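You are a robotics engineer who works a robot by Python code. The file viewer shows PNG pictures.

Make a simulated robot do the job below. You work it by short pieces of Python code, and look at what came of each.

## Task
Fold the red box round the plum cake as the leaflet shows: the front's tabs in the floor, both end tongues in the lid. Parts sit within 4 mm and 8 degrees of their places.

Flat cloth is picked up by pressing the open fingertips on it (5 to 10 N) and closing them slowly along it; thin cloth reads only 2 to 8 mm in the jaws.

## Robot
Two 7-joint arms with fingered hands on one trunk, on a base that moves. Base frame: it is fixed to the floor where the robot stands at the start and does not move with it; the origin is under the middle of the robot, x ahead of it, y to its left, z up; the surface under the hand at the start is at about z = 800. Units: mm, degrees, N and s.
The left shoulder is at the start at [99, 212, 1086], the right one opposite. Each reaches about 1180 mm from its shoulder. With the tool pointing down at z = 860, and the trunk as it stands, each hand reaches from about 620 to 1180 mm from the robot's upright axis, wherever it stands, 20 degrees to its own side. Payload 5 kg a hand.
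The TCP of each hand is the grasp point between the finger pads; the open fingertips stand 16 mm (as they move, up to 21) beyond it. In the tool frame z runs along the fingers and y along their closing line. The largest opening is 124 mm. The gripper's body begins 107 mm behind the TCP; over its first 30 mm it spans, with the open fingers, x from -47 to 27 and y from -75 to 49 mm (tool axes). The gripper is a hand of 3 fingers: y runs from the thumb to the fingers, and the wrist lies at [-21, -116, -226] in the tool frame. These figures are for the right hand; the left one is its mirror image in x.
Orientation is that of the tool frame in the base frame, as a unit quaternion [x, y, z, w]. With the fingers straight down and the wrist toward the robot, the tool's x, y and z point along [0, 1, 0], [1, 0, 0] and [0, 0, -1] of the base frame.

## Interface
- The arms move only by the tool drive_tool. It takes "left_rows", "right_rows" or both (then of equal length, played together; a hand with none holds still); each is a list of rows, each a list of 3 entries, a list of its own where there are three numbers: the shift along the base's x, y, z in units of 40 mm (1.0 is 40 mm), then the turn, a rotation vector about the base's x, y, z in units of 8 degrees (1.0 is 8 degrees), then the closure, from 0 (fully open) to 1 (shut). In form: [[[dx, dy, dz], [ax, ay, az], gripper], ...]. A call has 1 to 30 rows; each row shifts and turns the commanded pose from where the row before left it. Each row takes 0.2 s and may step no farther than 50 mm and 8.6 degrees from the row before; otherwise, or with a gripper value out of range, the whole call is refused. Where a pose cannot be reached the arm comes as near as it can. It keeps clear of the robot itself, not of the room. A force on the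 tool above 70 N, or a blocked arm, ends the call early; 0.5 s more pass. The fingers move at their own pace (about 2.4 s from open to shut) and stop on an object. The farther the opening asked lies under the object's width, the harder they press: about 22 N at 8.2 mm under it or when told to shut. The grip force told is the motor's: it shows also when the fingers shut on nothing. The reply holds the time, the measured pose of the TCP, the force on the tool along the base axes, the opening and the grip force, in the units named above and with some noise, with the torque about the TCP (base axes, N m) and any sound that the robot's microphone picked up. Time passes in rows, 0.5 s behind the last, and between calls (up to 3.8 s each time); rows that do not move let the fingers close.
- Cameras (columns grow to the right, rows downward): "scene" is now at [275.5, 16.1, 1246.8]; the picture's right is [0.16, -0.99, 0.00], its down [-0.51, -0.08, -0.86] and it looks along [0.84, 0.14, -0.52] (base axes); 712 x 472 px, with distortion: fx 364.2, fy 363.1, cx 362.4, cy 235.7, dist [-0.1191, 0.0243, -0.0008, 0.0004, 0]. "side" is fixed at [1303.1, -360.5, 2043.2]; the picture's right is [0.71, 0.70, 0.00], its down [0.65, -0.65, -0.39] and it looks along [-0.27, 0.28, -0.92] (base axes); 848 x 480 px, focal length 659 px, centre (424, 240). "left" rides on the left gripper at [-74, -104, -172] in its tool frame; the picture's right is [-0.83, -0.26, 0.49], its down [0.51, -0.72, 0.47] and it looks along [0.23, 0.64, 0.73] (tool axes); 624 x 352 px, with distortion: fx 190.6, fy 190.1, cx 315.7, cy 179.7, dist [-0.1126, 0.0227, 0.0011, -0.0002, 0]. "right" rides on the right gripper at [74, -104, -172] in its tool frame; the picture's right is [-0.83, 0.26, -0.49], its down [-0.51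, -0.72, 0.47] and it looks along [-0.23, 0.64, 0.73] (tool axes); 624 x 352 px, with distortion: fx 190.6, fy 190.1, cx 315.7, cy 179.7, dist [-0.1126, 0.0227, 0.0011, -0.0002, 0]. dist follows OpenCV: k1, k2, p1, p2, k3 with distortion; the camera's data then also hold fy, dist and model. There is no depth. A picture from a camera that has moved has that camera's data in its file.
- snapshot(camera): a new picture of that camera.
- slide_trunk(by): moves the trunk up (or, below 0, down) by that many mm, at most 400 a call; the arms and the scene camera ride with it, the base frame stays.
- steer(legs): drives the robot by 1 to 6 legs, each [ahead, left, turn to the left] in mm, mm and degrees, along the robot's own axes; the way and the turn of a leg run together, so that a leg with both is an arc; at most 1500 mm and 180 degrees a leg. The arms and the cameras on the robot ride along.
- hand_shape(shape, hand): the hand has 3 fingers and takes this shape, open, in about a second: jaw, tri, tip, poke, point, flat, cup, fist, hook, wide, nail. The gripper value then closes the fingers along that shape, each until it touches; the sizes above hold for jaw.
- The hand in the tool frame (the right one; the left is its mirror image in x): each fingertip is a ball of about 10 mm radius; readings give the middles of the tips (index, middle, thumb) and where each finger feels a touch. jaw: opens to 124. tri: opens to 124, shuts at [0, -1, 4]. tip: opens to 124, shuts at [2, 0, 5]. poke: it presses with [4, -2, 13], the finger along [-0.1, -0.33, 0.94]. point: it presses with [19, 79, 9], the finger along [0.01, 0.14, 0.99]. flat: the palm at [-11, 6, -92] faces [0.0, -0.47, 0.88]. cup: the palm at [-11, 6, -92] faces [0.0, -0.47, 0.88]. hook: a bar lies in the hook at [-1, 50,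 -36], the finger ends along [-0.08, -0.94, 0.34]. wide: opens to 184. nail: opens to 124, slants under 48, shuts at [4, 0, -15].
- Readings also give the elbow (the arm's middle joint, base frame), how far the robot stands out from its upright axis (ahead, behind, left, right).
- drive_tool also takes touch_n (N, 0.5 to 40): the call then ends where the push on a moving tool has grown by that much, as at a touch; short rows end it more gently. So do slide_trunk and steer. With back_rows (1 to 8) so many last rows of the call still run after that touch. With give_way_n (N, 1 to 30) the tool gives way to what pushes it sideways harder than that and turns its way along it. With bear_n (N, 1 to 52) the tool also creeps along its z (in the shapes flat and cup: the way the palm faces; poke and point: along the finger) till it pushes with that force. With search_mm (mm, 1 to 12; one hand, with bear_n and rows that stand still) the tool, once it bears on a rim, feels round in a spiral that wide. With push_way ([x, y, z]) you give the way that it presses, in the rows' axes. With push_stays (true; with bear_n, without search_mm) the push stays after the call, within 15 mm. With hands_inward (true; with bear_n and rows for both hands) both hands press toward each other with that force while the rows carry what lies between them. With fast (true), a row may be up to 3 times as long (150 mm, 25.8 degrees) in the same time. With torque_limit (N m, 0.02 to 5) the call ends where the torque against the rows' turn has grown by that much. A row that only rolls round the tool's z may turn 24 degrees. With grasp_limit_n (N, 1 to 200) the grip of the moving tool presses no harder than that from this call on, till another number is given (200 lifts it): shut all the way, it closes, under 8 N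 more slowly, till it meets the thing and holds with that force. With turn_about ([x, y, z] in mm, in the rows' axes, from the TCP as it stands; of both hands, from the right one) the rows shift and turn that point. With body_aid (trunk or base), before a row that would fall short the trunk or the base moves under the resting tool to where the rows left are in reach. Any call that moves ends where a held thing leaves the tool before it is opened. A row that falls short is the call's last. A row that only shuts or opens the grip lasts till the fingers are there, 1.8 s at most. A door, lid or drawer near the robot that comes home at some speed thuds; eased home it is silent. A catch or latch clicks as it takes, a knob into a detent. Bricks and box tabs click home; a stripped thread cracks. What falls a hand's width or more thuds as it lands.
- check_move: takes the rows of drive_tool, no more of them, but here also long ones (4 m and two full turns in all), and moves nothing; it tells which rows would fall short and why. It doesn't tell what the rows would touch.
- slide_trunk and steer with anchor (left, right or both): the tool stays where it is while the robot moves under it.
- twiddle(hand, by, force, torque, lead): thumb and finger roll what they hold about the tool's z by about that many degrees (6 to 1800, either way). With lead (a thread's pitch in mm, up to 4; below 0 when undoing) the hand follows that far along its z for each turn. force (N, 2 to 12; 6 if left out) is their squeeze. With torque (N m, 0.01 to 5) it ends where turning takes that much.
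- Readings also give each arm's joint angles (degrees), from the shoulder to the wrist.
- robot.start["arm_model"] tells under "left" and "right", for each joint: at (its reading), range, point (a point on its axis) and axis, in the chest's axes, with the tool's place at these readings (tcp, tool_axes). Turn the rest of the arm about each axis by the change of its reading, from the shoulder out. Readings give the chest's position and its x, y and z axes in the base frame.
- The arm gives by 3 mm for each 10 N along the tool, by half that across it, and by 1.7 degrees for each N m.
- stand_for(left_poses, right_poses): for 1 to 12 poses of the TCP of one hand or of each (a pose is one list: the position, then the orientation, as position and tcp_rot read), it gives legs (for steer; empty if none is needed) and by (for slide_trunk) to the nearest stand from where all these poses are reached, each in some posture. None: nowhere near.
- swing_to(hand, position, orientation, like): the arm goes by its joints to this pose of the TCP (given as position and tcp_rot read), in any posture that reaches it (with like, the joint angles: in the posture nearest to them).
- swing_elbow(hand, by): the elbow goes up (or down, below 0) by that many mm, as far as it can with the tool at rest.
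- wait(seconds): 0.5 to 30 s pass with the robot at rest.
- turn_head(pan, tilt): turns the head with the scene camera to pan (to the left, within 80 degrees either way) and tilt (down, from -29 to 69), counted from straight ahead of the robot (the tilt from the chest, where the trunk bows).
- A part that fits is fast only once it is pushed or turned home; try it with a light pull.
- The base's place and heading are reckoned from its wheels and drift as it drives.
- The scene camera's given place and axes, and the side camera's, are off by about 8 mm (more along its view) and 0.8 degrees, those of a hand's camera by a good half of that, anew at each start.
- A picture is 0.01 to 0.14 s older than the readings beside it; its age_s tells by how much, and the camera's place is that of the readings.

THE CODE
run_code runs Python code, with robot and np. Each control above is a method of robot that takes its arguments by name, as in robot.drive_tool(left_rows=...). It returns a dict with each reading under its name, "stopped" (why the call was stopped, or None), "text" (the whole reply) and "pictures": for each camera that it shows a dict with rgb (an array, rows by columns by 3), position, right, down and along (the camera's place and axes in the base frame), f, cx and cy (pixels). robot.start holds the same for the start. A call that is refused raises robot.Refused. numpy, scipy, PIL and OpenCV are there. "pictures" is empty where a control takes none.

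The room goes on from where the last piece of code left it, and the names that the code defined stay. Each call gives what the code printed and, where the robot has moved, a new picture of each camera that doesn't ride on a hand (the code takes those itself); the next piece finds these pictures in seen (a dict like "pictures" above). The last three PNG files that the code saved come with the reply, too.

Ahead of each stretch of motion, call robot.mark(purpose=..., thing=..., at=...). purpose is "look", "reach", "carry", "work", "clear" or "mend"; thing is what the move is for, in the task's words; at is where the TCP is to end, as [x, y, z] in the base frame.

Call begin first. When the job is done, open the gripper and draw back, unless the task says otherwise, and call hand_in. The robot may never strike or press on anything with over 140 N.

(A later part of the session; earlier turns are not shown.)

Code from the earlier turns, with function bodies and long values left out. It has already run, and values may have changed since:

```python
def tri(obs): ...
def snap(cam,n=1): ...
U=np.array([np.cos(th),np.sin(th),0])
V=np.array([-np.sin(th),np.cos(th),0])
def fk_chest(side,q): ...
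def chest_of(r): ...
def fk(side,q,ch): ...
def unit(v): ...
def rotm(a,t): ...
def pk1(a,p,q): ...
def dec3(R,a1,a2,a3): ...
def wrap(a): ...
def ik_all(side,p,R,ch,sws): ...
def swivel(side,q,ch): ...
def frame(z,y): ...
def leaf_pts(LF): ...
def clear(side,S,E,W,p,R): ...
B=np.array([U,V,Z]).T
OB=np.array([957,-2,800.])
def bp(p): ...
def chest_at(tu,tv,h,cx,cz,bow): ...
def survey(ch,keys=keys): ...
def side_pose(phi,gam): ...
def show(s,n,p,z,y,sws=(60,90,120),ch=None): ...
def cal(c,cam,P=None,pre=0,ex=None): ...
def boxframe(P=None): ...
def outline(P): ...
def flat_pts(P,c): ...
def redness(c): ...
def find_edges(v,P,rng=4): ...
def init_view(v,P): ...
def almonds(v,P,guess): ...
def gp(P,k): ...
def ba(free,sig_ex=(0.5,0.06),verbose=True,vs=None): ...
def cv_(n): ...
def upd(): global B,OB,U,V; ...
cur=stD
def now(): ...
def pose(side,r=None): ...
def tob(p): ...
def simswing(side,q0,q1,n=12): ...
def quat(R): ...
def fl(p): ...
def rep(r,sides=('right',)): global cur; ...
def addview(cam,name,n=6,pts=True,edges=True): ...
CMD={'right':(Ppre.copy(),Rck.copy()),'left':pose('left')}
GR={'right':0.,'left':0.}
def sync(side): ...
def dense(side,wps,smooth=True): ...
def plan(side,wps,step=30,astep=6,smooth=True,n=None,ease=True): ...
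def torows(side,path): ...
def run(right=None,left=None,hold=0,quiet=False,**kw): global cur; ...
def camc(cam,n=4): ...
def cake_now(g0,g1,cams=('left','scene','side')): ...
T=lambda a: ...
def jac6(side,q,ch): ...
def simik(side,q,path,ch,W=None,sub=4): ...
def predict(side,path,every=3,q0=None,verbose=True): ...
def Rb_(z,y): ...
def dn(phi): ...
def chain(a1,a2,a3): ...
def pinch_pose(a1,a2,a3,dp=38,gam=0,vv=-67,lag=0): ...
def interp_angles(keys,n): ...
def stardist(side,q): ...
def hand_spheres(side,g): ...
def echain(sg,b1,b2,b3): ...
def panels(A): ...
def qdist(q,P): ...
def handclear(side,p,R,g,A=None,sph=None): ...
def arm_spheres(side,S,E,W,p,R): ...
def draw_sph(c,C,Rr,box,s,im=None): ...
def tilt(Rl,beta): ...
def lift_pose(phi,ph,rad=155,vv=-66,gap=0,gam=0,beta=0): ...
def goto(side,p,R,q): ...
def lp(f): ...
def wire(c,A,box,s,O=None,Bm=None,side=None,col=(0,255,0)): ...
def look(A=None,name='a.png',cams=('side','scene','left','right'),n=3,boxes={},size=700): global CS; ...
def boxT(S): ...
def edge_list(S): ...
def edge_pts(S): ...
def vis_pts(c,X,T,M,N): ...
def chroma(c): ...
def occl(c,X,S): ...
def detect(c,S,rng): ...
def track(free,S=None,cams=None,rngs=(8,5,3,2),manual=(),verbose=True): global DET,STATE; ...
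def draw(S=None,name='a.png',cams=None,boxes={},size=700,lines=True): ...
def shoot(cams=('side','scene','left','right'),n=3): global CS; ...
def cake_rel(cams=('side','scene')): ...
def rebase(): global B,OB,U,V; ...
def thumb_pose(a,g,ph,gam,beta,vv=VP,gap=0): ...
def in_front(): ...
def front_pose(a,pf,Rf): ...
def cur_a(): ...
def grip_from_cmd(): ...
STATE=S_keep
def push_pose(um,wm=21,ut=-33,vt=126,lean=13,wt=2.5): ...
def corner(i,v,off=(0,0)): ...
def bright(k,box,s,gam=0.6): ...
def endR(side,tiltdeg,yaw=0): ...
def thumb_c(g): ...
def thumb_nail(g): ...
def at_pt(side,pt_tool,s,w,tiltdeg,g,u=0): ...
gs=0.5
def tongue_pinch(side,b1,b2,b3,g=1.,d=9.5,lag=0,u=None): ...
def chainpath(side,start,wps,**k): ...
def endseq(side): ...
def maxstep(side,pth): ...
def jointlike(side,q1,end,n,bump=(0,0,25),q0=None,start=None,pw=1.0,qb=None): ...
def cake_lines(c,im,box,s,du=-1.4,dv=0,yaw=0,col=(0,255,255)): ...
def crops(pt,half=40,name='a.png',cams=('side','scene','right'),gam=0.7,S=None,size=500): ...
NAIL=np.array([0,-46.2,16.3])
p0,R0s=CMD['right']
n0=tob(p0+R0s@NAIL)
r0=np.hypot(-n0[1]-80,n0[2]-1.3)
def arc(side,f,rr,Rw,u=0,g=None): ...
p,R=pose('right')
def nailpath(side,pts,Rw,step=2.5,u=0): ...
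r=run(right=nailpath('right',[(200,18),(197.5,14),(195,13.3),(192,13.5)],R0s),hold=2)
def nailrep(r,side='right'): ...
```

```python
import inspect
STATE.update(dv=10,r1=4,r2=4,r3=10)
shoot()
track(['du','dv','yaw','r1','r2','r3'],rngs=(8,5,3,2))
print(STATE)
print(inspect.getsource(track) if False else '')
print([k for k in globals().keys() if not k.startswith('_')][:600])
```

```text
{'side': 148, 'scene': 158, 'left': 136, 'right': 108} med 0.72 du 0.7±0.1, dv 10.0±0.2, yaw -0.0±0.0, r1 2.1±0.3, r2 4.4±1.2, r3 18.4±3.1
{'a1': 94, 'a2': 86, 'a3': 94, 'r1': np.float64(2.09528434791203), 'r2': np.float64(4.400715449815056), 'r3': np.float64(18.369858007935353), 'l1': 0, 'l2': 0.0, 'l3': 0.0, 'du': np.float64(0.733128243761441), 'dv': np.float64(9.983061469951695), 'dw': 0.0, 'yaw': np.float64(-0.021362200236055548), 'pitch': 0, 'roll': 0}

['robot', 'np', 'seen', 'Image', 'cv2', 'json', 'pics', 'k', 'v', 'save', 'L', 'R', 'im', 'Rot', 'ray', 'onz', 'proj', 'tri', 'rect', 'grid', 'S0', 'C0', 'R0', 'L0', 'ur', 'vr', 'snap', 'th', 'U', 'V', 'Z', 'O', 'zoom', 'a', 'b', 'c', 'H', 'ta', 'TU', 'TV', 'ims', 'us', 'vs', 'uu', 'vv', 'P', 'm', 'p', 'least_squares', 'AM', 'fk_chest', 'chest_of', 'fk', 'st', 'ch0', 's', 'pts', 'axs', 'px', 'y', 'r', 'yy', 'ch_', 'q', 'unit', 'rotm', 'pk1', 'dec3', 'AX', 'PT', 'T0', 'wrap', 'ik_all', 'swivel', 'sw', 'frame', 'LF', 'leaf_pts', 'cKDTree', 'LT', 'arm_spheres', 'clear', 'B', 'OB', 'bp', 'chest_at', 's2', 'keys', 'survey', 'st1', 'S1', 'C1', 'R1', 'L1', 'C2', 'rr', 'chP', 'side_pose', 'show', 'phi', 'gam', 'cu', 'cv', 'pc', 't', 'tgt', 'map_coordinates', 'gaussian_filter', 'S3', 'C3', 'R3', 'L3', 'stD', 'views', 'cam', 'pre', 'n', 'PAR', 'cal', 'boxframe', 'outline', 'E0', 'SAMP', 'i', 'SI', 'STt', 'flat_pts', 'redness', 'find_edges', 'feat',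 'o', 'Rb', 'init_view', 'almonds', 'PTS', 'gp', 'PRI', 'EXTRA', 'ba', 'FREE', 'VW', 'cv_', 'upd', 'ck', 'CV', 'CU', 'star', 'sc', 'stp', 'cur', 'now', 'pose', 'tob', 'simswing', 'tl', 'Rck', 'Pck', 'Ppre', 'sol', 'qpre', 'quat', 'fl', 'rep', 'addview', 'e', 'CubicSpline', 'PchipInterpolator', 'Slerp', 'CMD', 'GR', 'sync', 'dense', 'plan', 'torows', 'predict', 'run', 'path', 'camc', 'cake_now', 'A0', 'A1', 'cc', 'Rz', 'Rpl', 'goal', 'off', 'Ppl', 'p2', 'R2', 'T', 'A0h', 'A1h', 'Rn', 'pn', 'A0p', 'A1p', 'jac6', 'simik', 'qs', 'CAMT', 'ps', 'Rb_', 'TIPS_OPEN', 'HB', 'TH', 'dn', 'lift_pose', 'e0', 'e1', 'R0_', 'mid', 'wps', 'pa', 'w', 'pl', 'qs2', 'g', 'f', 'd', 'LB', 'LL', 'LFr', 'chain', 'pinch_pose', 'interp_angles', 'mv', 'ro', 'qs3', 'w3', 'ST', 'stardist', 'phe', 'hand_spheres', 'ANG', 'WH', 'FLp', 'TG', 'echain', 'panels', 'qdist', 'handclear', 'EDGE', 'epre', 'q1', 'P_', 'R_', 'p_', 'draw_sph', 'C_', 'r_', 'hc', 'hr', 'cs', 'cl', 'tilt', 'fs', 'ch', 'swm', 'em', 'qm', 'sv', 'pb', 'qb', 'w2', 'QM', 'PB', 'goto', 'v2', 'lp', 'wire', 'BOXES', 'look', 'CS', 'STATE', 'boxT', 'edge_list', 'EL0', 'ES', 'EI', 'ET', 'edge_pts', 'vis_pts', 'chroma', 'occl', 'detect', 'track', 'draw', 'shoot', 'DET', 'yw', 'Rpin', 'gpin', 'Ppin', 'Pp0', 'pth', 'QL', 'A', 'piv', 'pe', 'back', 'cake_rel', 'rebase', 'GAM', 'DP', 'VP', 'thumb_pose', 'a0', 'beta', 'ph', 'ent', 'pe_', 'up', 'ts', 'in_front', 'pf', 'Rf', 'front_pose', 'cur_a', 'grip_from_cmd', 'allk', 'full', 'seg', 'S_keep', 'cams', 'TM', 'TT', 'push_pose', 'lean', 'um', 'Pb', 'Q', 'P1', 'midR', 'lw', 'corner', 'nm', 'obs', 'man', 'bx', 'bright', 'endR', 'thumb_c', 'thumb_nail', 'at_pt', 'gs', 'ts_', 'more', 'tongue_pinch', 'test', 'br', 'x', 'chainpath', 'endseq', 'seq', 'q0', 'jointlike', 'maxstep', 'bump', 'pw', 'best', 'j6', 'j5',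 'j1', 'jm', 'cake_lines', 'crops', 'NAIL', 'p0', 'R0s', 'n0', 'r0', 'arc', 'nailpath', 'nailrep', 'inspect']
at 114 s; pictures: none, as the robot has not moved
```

```python
rebase()
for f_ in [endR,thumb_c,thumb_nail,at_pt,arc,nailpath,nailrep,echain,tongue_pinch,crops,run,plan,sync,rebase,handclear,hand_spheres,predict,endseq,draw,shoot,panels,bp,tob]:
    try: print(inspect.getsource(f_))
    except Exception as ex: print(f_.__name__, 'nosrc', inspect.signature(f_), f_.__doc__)
print(OB,U,V)
print('R',tob(pose('right')[0]), 'L',tob(pose('left')[0]))
draw()
```

```text
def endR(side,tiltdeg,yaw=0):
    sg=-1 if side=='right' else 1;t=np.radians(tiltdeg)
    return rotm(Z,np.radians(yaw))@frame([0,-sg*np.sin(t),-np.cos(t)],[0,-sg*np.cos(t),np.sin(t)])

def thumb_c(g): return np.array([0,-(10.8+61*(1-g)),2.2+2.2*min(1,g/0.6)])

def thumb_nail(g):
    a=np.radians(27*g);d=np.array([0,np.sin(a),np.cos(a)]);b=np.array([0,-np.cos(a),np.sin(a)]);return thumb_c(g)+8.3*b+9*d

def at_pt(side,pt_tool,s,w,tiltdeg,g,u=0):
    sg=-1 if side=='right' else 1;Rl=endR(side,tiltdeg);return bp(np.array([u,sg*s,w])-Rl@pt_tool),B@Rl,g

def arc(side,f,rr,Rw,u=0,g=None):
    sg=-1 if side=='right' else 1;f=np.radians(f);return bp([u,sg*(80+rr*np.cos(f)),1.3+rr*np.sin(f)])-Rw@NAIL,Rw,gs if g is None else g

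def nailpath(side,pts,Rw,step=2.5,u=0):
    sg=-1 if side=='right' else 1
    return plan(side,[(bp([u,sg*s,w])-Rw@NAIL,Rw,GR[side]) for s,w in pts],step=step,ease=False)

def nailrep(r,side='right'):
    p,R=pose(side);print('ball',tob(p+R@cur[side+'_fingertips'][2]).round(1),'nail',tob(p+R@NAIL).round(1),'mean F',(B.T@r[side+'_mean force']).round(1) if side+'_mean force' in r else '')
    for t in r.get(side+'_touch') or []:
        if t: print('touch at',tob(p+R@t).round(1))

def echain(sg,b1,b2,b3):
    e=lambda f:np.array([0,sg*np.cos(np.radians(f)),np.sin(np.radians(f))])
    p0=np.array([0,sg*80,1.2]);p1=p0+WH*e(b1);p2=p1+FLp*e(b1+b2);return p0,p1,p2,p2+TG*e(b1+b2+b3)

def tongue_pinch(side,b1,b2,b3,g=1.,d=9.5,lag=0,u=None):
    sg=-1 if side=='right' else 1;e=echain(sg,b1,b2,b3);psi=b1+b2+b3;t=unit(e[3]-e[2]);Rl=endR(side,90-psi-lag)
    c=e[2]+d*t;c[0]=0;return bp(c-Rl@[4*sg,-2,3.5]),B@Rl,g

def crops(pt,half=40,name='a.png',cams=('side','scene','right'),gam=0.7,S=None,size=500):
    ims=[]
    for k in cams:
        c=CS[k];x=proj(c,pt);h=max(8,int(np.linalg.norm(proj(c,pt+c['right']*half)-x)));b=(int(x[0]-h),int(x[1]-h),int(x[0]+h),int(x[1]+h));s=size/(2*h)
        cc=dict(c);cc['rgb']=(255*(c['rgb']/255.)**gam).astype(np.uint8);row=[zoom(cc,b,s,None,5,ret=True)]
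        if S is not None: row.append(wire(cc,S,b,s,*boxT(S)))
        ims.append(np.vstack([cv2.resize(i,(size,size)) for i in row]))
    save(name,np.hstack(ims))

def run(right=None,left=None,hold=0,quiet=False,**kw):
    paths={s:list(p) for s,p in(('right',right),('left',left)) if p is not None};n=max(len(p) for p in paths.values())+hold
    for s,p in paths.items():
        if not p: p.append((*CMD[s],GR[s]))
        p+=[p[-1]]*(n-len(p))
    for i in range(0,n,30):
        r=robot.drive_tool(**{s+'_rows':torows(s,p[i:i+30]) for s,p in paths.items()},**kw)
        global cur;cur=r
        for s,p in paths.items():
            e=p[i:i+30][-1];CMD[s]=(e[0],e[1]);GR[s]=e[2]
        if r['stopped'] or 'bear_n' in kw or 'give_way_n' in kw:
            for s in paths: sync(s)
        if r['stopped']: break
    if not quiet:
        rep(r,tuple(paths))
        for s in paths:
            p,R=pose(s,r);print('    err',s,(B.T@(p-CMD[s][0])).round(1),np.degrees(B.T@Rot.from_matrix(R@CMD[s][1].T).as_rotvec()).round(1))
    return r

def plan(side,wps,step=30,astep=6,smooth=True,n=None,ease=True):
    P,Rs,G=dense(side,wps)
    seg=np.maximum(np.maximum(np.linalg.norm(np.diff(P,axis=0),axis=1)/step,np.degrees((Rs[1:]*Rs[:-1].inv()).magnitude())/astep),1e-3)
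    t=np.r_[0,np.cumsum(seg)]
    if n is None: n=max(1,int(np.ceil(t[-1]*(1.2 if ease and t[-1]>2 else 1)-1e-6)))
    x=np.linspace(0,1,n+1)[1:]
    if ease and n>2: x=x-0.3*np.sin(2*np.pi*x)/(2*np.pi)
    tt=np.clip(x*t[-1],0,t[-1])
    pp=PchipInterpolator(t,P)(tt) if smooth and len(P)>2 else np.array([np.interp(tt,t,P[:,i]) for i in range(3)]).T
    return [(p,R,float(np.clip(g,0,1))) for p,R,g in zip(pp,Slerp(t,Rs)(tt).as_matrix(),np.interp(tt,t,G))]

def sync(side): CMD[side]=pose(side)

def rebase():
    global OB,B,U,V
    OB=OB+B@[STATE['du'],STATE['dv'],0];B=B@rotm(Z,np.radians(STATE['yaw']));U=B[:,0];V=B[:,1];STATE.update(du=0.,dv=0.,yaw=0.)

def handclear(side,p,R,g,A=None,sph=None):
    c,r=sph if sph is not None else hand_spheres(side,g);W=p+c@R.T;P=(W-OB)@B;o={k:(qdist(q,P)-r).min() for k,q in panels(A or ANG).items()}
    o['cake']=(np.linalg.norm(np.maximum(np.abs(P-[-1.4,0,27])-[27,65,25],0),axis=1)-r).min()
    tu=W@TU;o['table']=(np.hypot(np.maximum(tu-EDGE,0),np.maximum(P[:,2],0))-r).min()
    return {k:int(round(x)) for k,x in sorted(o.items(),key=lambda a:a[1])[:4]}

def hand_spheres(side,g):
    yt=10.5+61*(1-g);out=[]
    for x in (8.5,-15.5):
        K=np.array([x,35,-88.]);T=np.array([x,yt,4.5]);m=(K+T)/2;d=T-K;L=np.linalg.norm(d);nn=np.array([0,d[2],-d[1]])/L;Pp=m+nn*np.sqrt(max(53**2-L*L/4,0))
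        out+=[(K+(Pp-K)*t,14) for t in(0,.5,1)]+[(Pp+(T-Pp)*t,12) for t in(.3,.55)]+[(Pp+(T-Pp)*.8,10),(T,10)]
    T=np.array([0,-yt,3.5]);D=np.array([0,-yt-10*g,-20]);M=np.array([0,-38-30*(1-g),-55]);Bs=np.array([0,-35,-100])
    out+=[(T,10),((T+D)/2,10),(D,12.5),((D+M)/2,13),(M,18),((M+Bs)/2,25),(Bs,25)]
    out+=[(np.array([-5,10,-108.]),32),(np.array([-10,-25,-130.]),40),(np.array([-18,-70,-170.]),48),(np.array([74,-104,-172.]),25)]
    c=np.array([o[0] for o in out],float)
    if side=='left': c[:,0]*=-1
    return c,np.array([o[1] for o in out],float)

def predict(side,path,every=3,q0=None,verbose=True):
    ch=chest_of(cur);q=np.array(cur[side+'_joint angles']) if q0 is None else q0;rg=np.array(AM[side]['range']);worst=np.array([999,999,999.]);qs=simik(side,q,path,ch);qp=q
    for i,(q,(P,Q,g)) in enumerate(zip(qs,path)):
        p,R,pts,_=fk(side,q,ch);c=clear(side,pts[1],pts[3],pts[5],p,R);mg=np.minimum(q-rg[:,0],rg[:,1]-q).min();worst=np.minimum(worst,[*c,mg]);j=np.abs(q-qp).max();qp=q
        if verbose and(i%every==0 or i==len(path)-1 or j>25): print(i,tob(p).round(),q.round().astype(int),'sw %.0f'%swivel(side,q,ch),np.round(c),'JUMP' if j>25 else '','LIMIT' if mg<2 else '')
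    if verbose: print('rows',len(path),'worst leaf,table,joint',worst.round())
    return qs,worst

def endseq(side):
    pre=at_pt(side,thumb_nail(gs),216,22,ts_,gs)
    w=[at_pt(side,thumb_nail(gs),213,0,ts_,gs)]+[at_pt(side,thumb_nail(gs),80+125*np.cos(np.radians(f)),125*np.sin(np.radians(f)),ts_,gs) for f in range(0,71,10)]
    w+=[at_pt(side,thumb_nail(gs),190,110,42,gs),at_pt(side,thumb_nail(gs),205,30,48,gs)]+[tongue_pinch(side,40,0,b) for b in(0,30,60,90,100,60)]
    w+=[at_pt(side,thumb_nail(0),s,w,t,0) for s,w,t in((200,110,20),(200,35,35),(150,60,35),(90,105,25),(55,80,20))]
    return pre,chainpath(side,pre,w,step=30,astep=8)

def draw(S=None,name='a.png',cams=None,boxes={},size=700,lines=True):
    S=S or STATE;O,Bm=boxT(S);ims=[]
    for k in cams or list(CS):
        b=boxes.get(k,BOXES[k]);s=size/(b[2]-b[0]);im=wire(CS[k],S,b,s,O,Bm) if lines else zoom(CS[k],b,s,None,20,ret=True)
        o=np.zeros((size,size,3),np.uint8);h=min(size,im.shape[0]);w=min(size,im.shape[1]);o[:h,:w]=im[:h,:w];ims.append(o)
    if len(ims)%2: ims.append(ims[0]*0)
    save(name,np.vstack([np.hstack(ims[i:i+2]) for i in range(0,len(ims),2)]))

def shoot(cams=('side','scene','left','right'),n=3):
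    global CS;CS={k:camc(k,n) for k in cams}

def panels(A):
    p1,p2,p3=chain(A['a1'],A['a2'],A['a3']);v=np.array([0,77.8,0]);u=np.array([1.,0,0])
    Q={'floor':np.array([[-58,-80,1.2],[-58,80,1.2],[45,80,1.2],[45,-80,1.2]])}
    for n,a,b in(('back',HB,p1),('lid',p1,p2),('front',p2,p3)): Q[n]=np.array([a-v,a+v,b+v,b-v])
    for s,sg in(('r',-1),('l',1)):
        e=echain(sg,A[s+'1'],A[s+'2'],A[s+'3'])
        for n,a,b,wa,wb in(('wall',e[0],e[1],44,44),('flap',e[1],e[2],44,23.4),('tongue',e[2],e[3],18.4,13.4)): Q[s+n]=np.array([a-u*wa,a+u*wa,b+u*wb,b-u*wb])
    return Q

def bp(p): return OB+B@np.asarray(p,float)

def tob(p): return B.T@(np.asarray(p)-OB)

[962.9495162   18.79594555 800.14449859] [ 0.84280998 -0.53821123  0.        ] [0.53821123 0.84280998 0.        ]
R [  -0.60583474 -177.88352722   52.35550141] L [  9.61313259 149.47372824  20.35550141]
at 114 s; pictures: a.png
```

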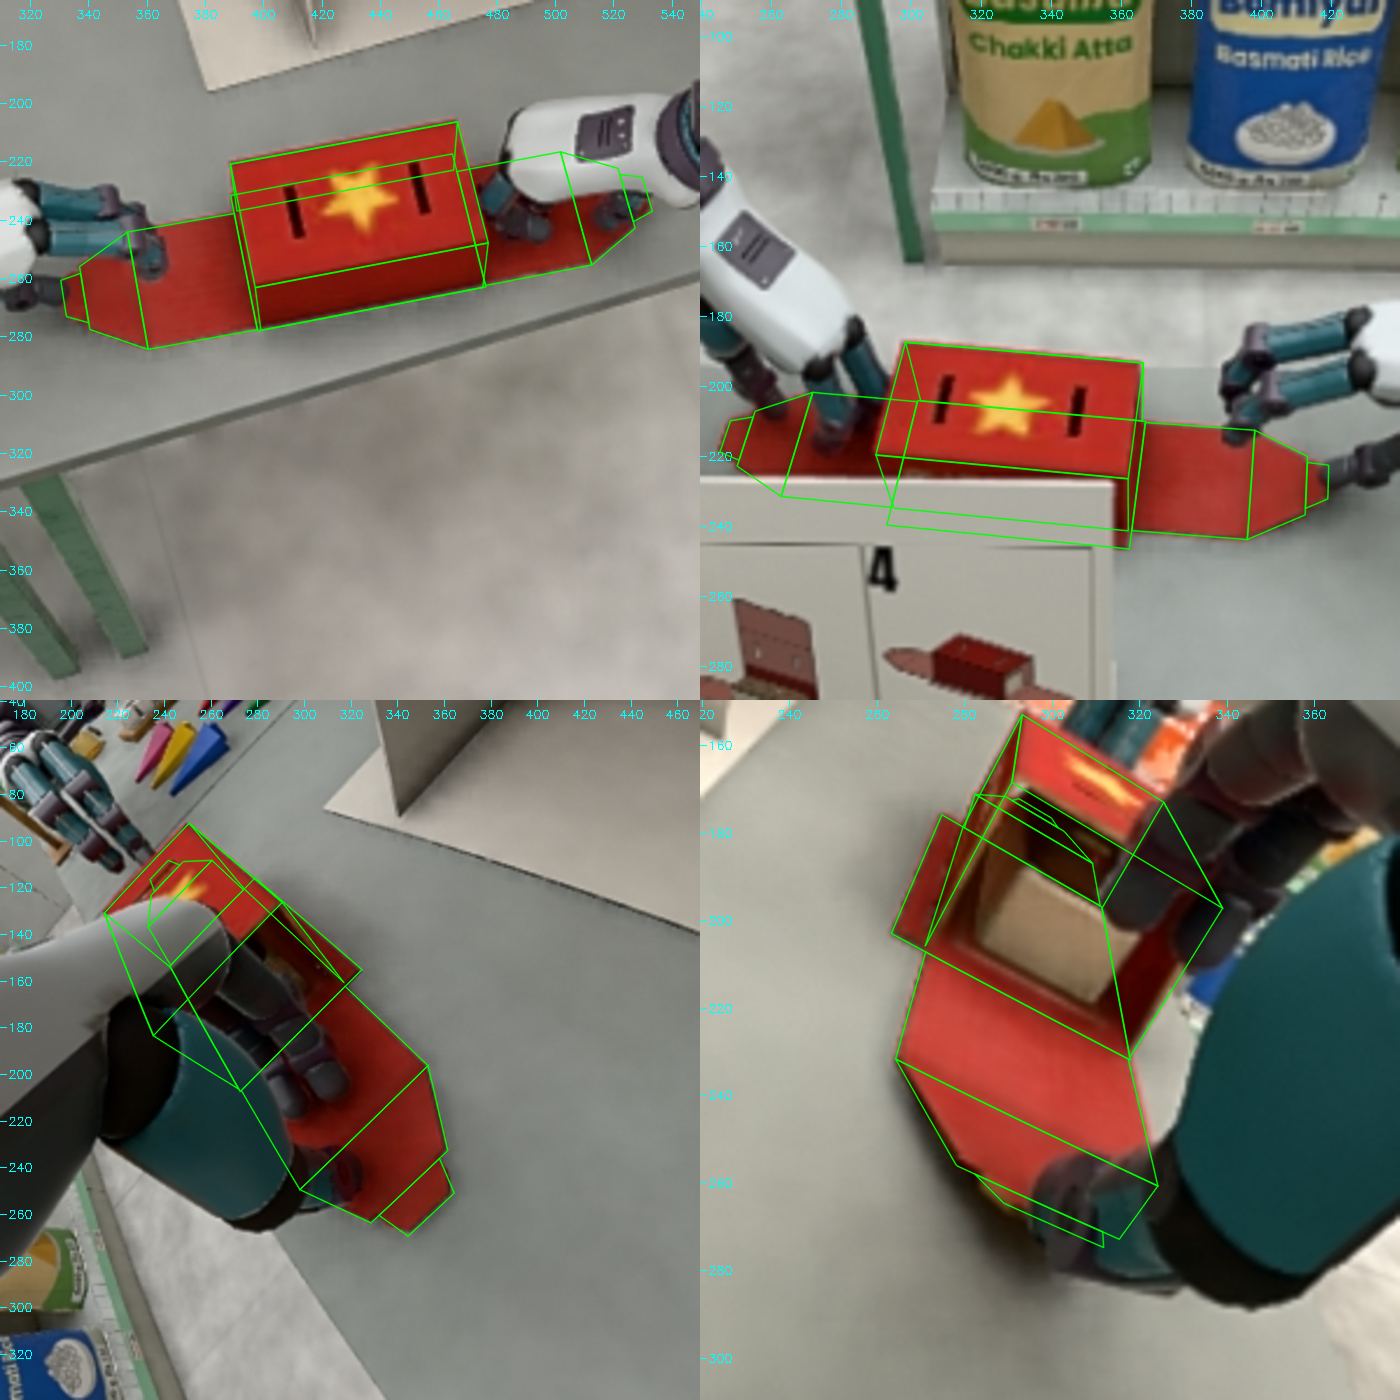

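```python
print('cmd nail',tob(CMD['right'][0]+CMD['right'][1]@NAIL).round(1))
nailrep(cur)
sync('left')
robot.mark(purpose='work',thing='red box: hold the left end down harder',at=fl(CMD['left'][0]))
r=run(left=[],hold=4,bear_n=18,push_stays=True)
print(r['text'][:1500])
```

```text
cmd nail [  -0.7 -202.    13.5]
ball [ 1.000e-01 -2.092e+02  2.420e+01] nail [  -0.5 -204.9   11.5] mean F [ 0.6 -8.1  0.5]
touch at [   7.8 -204.7   13.5]
t 115.1 stopped: None {'left_mean force': [1.68, 2.38, 18.14], 'left_touch': [[-13.8, 22.0, 16.5], None, None], 'right_mean force': [-3.29, -6.87, 1.07], 'right_touch': [None, None, [-8.1, -43.9, 15.8]]}
  left [  8.7 149.6  19.7] z [ 0.01  0.05 -1.  ] y [-0.29 -0.95 -0.05] F [-0.2  3.5 20.2] open 23.3 0.0
    q [  91   44 -113   82  127  -55  -95] sw 110 clear [83. 78.] tips [[-8.2, 20.4, 5.5], [15.5, 21.6, 5.2], [-0.1, -24.3, 4.5]]
    err left [0. 0. 0.] [0. 0. 0.]
time: 115.1
left_position: [1050.8, 140.2, 819.8]
left_tcp_rot: [0.907, -0.42, 0.01, -0.022]
left_contact_force: [1.7, 3.1, 20.2]
left_mean force: [1.68, 2.38, 18.14]
left_still pressing with: 18
left_wrist_torque: [0.0, 0.49, -0.03]
left_opening: 23.3
left_gripper_force: 0.0
left_shape: jaw
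left_fingertips: [[-8.2, 20.4, 5.5], [15.5, 21.6, 5.2], [-0.1, -24.3, 4.5]]
left_touch: [[-13.8, 22.0, 16.5], -, -]
left_joint angles: [90.8, 44.2, -113.2, 82.2, 126.7, -55.2, -95.3]
left_elbow: [966.4, 523.2, 1279.1]
right_position: [866.4, -129.0, 851.9]
right_tcp_rot: [0.265, 0.91, 0.305, 0.089]
right_contact_force: [-3.1, -7.1, 1.3]
right_mean force: [-3.29, -6.87, 1.07]
right_wrist_torque: [-0.27, 0.17, -0.04]
right_opening: 60.1
right_gripper_force: 0.1
right_shape: jaw
right_fingertips: [[9.5, 40.4, 4.5], [-15.2, 40.8, 4.8], [0.0, -40.3, 3.1]]
right_touch: [-, -, [-8.1, -43.9, 15.8]]
right_joint angles: [37.1, 46.1, -46.5, 90.9, 127.5, -51.7, -89.3]
right_elbow: [331.3, -342.8, 1055.9]
left joints allow a turn about the tool's z of: [110.0, -50.0]
trunk travel left (down, up): [-544.0, 20.0]
robot x, y, heading: [399.5, 225.3, -26.4]
stands out: [748.0, 260.0, 613.0, 636.0]
chest position: [396.2, 225.7, 1363.8]
chest axes: [[0.877, -0.4388, -0.1961], [0.4476, 0.8942, 0.0009], [0.1749, -0.0885, 0.9806]]
head pan, tilt: [0.1, 57.9]
at 115 s; pictures: scene, side
```

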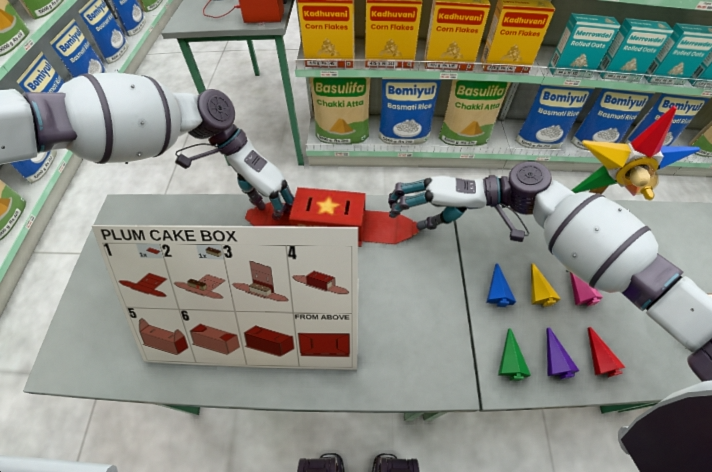

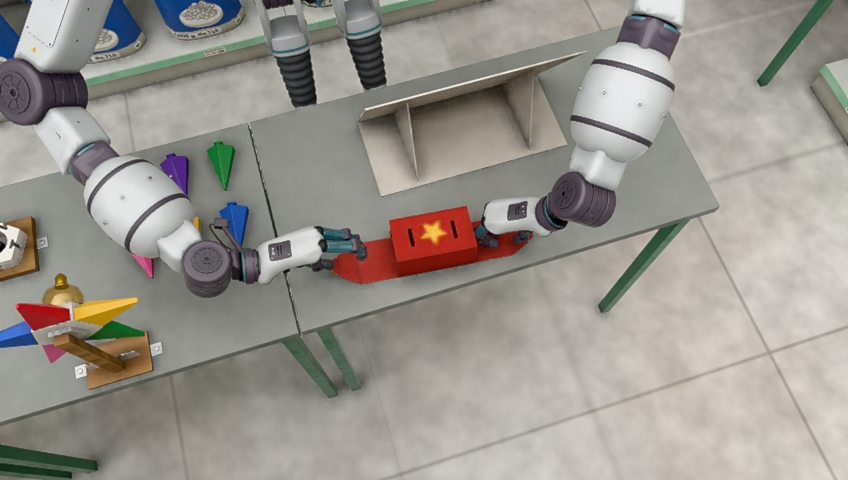

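```python
pth=nailpath('right',[(200,15.5),(197,16.5),(194,16)],R0s,step=1.5)
robot.mark(purpose='work',thing='red box: crease the right tongue',at=fl(pth[-1][0]))
r=run(right=pth,hold=3,touch_n=4.5)
nailrep(r);print(r['stopped'],r.get('heard'))
shoot()
S0_=dict(STATE)
STATE.update(r3=50,r1=1,r2=1)
track(['du','dv','yaw','r1','r2','r3'],rngs=(8,5,3,2))
crops(bp([0,-185,10]),45,S=STATE)
```

```text
t 117.4 stopped: None {'left_mean force': [2.57, 3.23, 19.26], 'left_touch': [[-13.4, 23.6, 16.4], None, None], 'right_mean force': [0.12, -0.22, -0.22]}
  right [  -1.2 -166.6   57.1] z [-0.    0.61 -0.79] y [-0.    0.79  0.61] F [ 0.5 -0.8  0.5] open 60.0 0.0
    q [ 38  46 -48  91 128 -51 -90] sw 68 clear [69. 93.] tips [[9.5, 40.4, 4.5], [-15.2, 40.8, 4.8], [0.4, -40.2, 3.1]]
    err right [-1.2  0.5  0.1] [0.4 0.1 0.2]
ball [  -1.5 -196.5   30. ] nail [  -1.2 -193.2   15.9] mean F [ 0.2 -0.1 -0.2]
None None
{'side': 148, 'scene': 159, 'left': 139, 'right': 104} med 0.78 du 0.2±0.1, dv 0.7±0.2, yaw -0.0±0.0, r1 0.6±0.3, r2 -1.8±1.4, r3 8.7±2.5
at 117 s; pictures: scene, side, a.png
```

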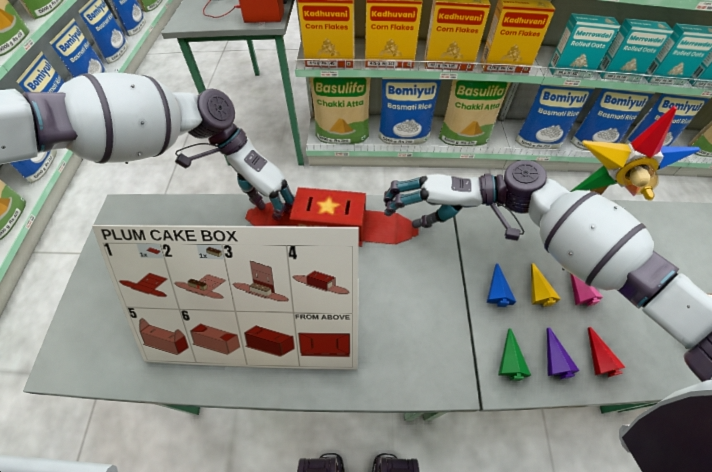

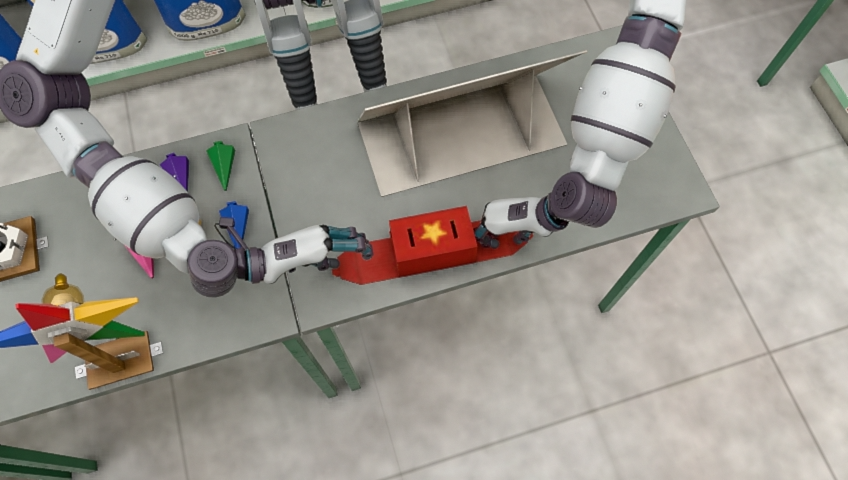

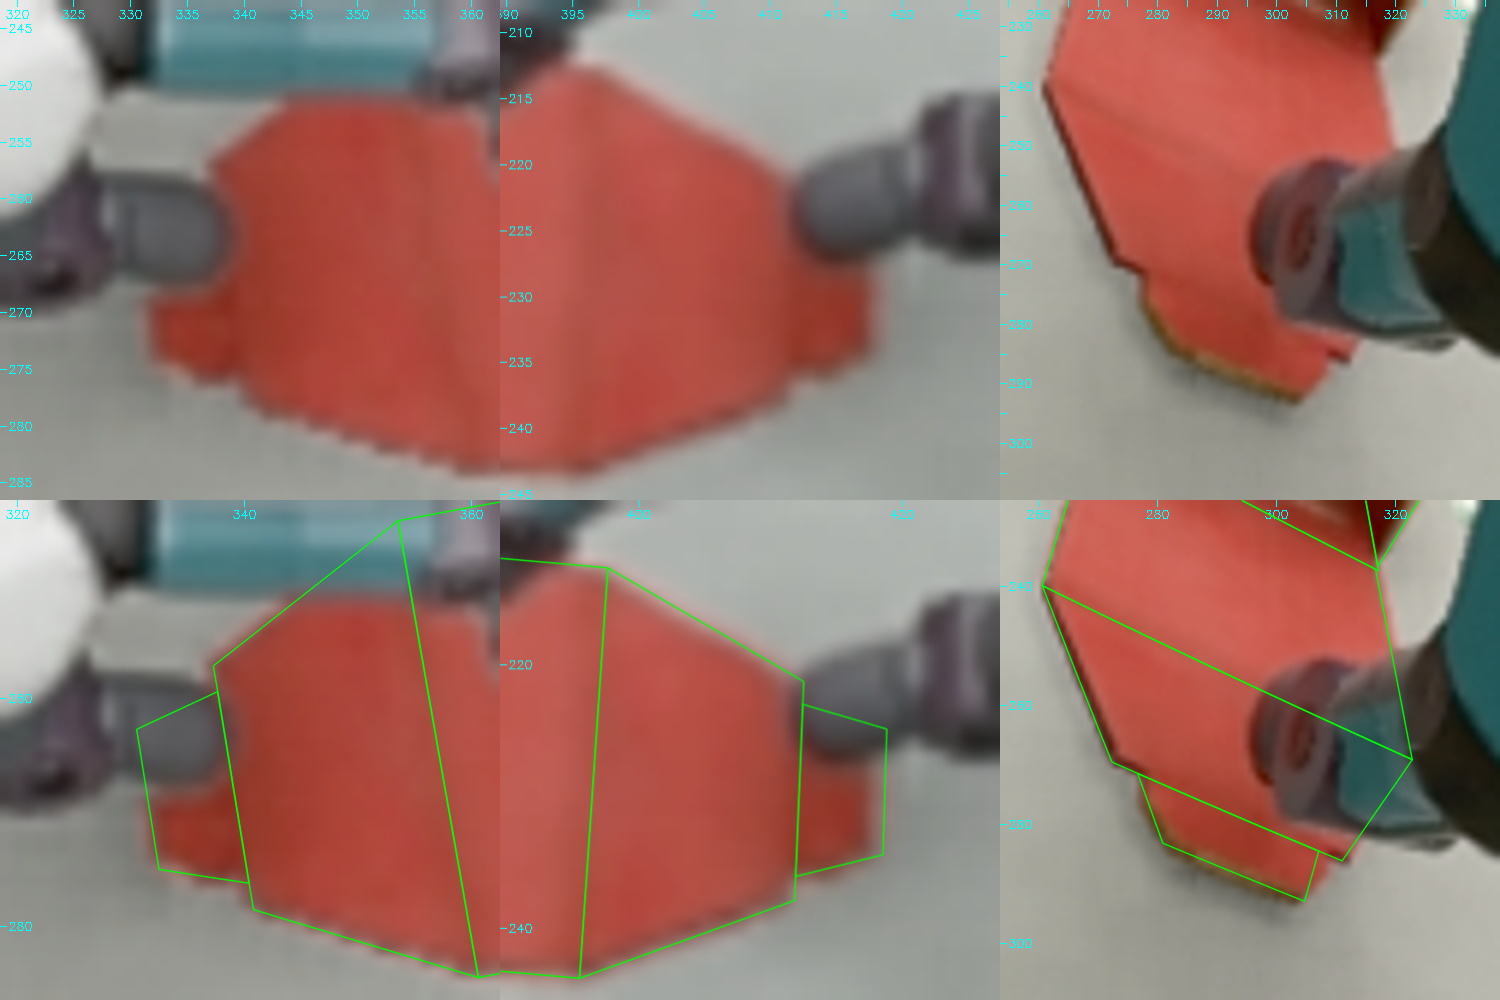

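```python
rebase();STATE.update(r1=0.3,r2=0,r3=8)
def npose(side,s,w,Rw,g=None,u=0):
    sg=-1 if side=='right' else 1
    return (bp([u,sg*s,w])-Rw@NAIL,Rw,GR[side] if g is None else g)
pth=plan('right',[npose('right',205,13,R0s),npose('right',210.5,6,R0s),npose('right',210,0.8,R0s)],step=6)
robot.mark(purpose='mend',thing='red box: right tongue slipped off the nail, take its tip again',at=fl(pth[-1][0]))
r=run(right=pth,quiet=True)
nailrep(r);print(B.T@r['right_contact_force'])
pth=nailpath('right',[(208.5,-0.4),(204.6,-0.4)],R0s,step=0.9)
r=run(right=pth,hold=2,touch_n=3.5)
nailrep(r);print(r['stopped'])
```

```text
ball [  -0.8 -212.5   14. ] nail [-4.000e-01 -2.092e+02 -1.000e-01] mean F 
touch at [  -4.9 -208.9    1.5]
[-0.50329119 -1.62686754  2.        ]
t 120.7 stopped: stopped in row 4 (right hand): the force on the tool changed by as much as was asked; the commanded pose now lies on the row's line, as far along as the tool got {'left_touch': [[-14.2, 23.4, 15.4], None, None], 'right_touch': [None, None, [5.4, -45.8, 17.0]]}
  right [  -0.5 -182.6   40.8] z [-0.    0.61 -0.79] y [-0.    0.79  0.61] F [-0.4 -0.1  3.5] open 61.5 0.0
    q [ 37  46 -46  89 129 -53 -92] sw 68 clear [68. 78.] tips [[9.5, 40.4, 4.5], [-15.2, 40.8, 4.8], [-0.2, -41.7, 3.5]]
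    err right [0. 0. 0.] [0. 0. 0.]
ball [-2.000e-01 -2.135e+02  1.250e+01] nail [  -0.4 -209.2   -0.4] mean F 
touch at [  -5.8 -208.5   -0.7]
stopped in row 4 (right hand): the force on the tool changed by as much as was asked; the commanded pose now lies on the row's line, as far along as the tool got
at 121 s; pictures: scene, side
```

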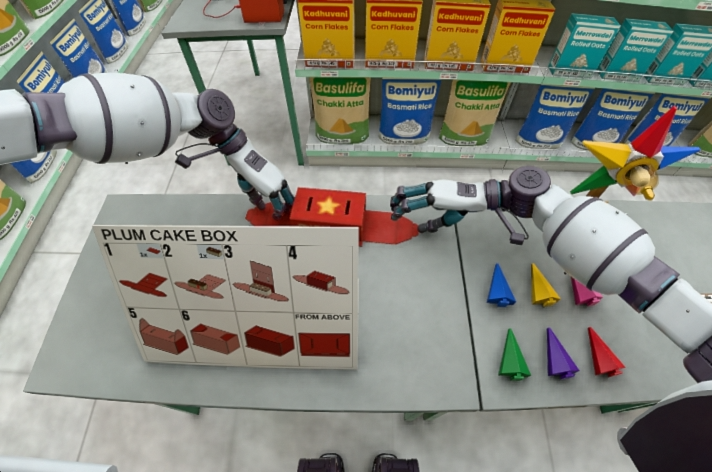

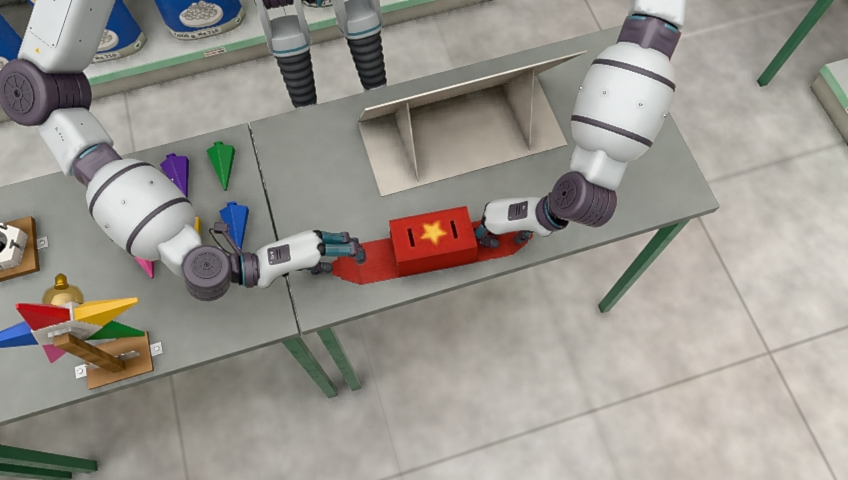

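```python
pth=nailpath('right',[(204.3,-0.2)],R0s,step=1.3)
r=run(right=pth,hold=3,bear_n=1.5,push_way=[0,0,-1])
nailrep(r);print(r['stopped'])
```

```text
t 122.8 stopped: None {'left_mean force': [2.12, 1.63, 17.63], 'left_touch': [[-14.9, 23.1, 15.9], None, None], 'right_mean force': [-2.24, -2.21, 2.8], 'right_touch': [None, None, [-4.7, -46.7, 14.3]]}
  right [  -0.5 -176.6   42.5] z [ 0.    0.61 -0.8 ] y [0.   0.8  0.61] F [-1.2 -2.8  0.4] open 62.6 0.0
    q [ 37  46 -47  90 128 -52 -90] sw 68 clear [70. 81.] tips [[9.5, 40.4, 4.5], [-15.2, 40.8, 4.8], [0.1, -44.0, 2.5]]
    err right [0. 0. 0.] [0. 0. 0.]
ball [  -0.8 -210.1   13.8] nail [  -0.6 -203.5    1.5] mean F [-0.7 -3.1  2.8]
touch at [   4.1 -205.2    2.8]
None
at 123 s; pictures: scene, side
```

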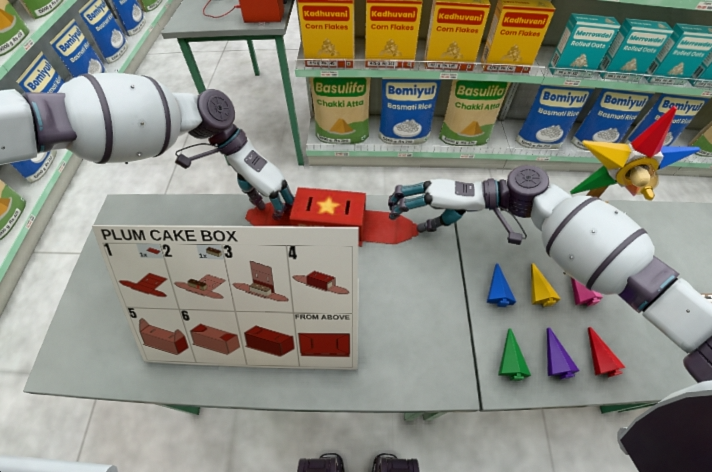

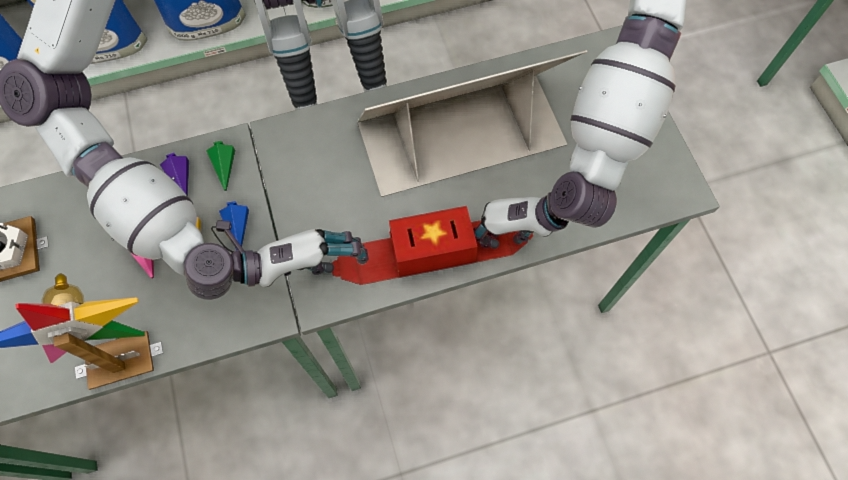

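```python
pth=plan('right',[arc('right',f,rr,R0s) for f,rr in((4,123.4),(12,123.4),(22,123.6),(32,123.8),(43,124))],step=7)
print(len(pth))
robot.mark(purpose='work',thing='red box: lift the right end wall',at=fl(pth[-1][0]))
f=np.radians(25);pw=B@np.array([0,np.cos(f),-np.sin(f)])
r=run(right=pth,hold=2,bear_n=3.5,push_way=fl(pw) if False else [float(x) for x in pw])
nailrep(r);print(r['stopped'])
shoot()
STATE.update(r1=38,r2=5,r3=15)
track(['du','dv','yaw','r1','r2','r3'],rngs=(8,5,3,2))
draw()
```

```text
16
t 126.8 stopped: None {'left_mean force': [1.5, 1.89, 17.94], 'left_touch': [[-13.5, 23.0, 15.9], None, None], 'right_mean force': [-0.22, -0.02, 0.38]}
  right [  -0.  -130.1  120.4] z [ 0.    0.61 -0.79] y [-0.    0.79  0.61] F [-0.4 -0.4 -0.5] open 60.0 0.2
    q [ 41  46 -48  98 123 -48 -79] sw 66 clear [ 81. 158.] tips [[9.5, 40.4, 4.5], [-15.2, 40.8, 4.8], [0.3, -41.3, 3.6]]
    err right [0. 0. 0.] [0. 0. 0.]
ball [  -0.3 -160.6   92.3] nail [   0.  -156.7   79.2] mean F [-0.2 -0.1  0.4]
None
{'side': 140, 'scene': 147, 'left': 142, 'right': 170} med 0.56 du -0.1±0.1, dv 0.8±0.1, yaw 0.4±0.0, r1 1.0±0.3, r2 63.6±3.8, r3 -72.7±4.7
at 127 s; pictures: scene, side, a.png
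```

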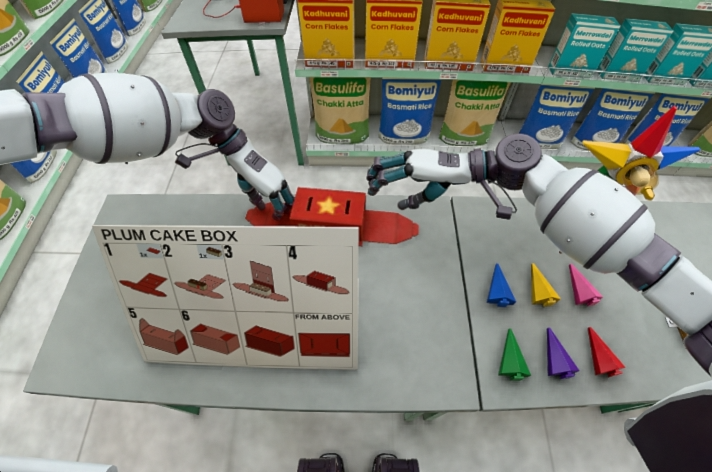

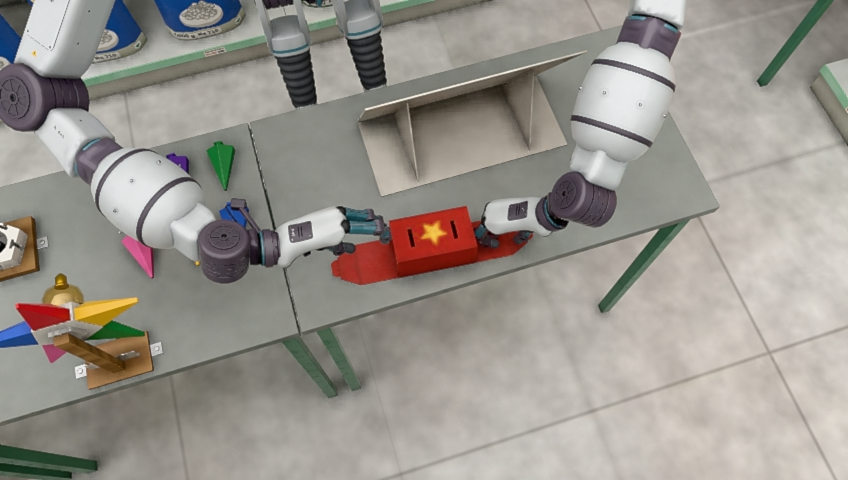

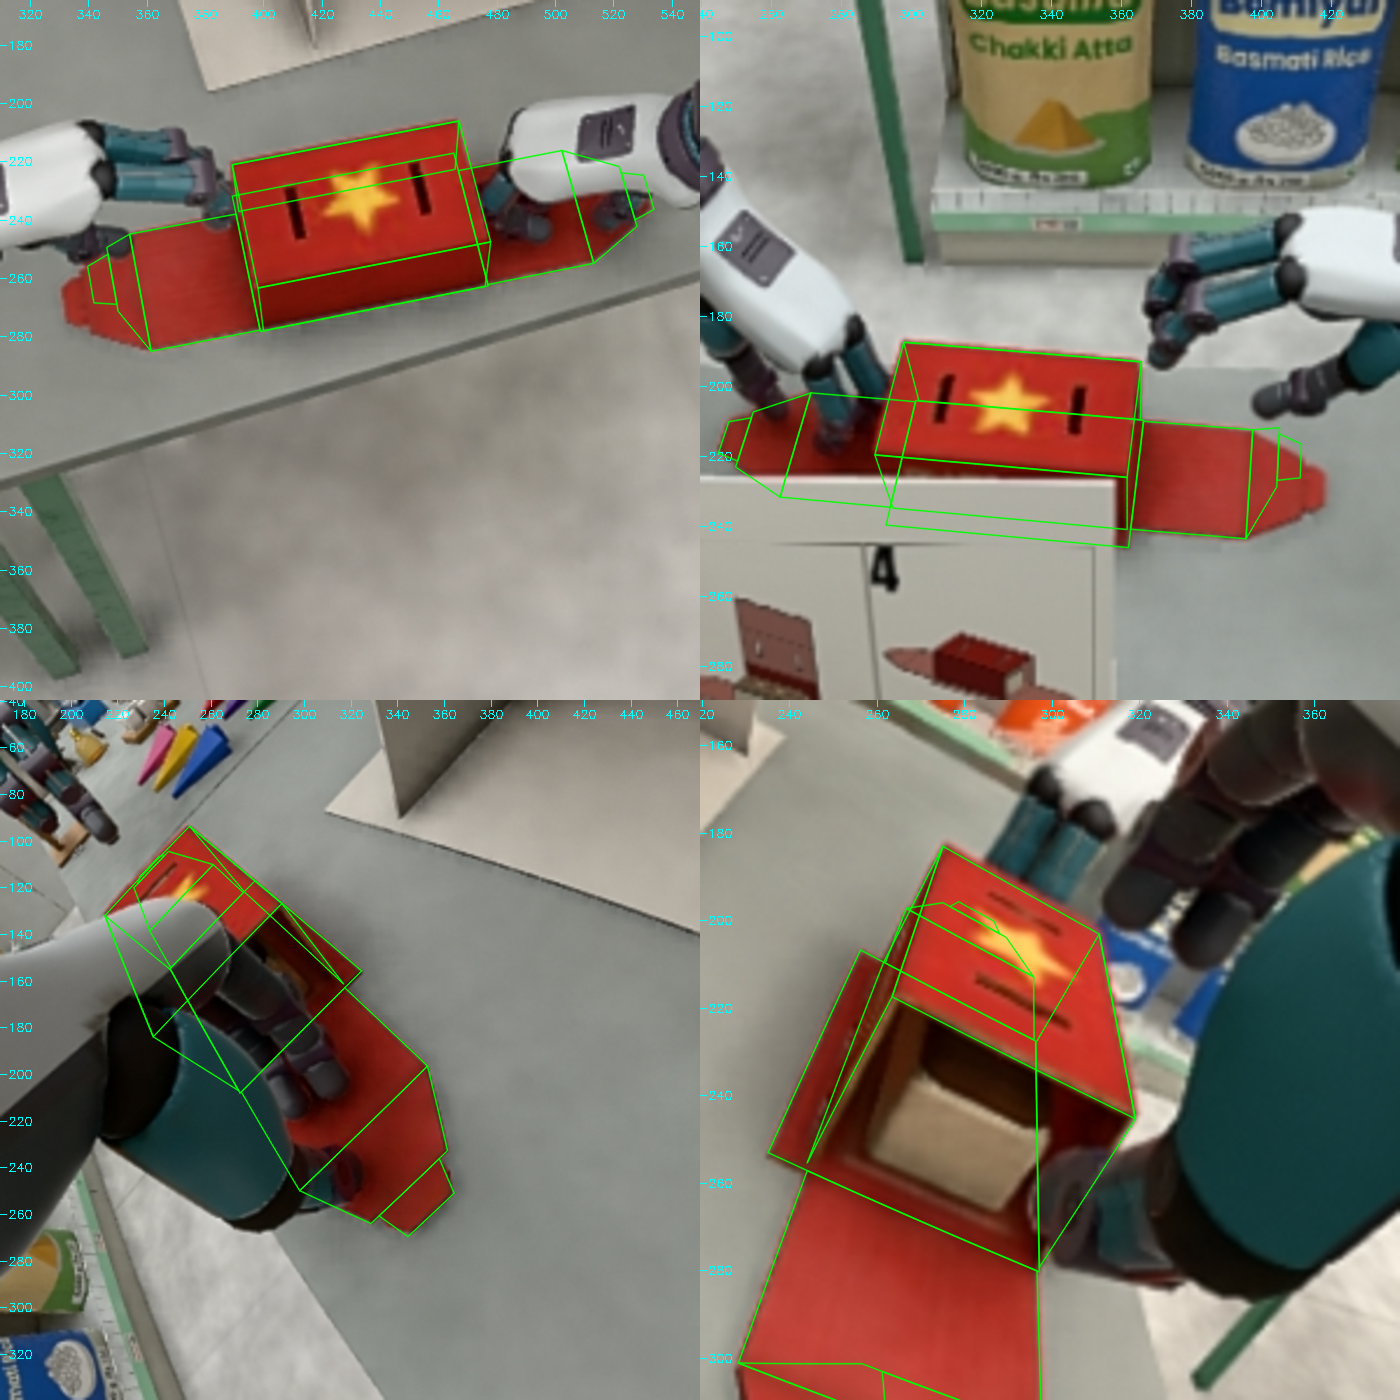

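```python
STATE.update(r1=0.5,r2=0,r3=8,du=0,dv=0.7,yaw=0.3)
track(['du','dv','yaw','r1','r2','r3'],rngs=(5,3,2))
rebase()
crops(bp([0,-190,3]),35,S=STATE)
US=-25.5
pth=plan('right',[npose('right',185,40,R0s,u=-18),npose('right',198,12,R0s,u=US),npose('right',198,1.6,R0s,u=US)],step=14)
predict('right',pth,every=3)
```

```text
{'side': 158, 'scene': 167, 'left': 137, 'right': 179} med 0.52 du -0.1±0.1, dv 0.6±0.1, yaw 0.4±0.0, r1 0.3±0.3, r2 -1.4±1.3, r3 6.1±6.4
0 [  -4. -136.  114.] [ 40  46 -47  97 124 -48 -80] sw 66 [ 77. 150.]  
3 [ -17. -156.   85.] [ 37  47 -46  96 125 -49 -84] sw 67 [ 72. 122.]  
6 [ -25. -171.   51.] [ 34  47 -45  94 126 -50 -89] sw 68 [80. 88.]  
7 [ -25. -171.   43.] [ 34  46 -45  93 126 -50 -90] sw 68 [85. 80.]  
rows 8 worst leaf,table,joint [72. 80. 38.]
at 127 s; pictures: a.png
```

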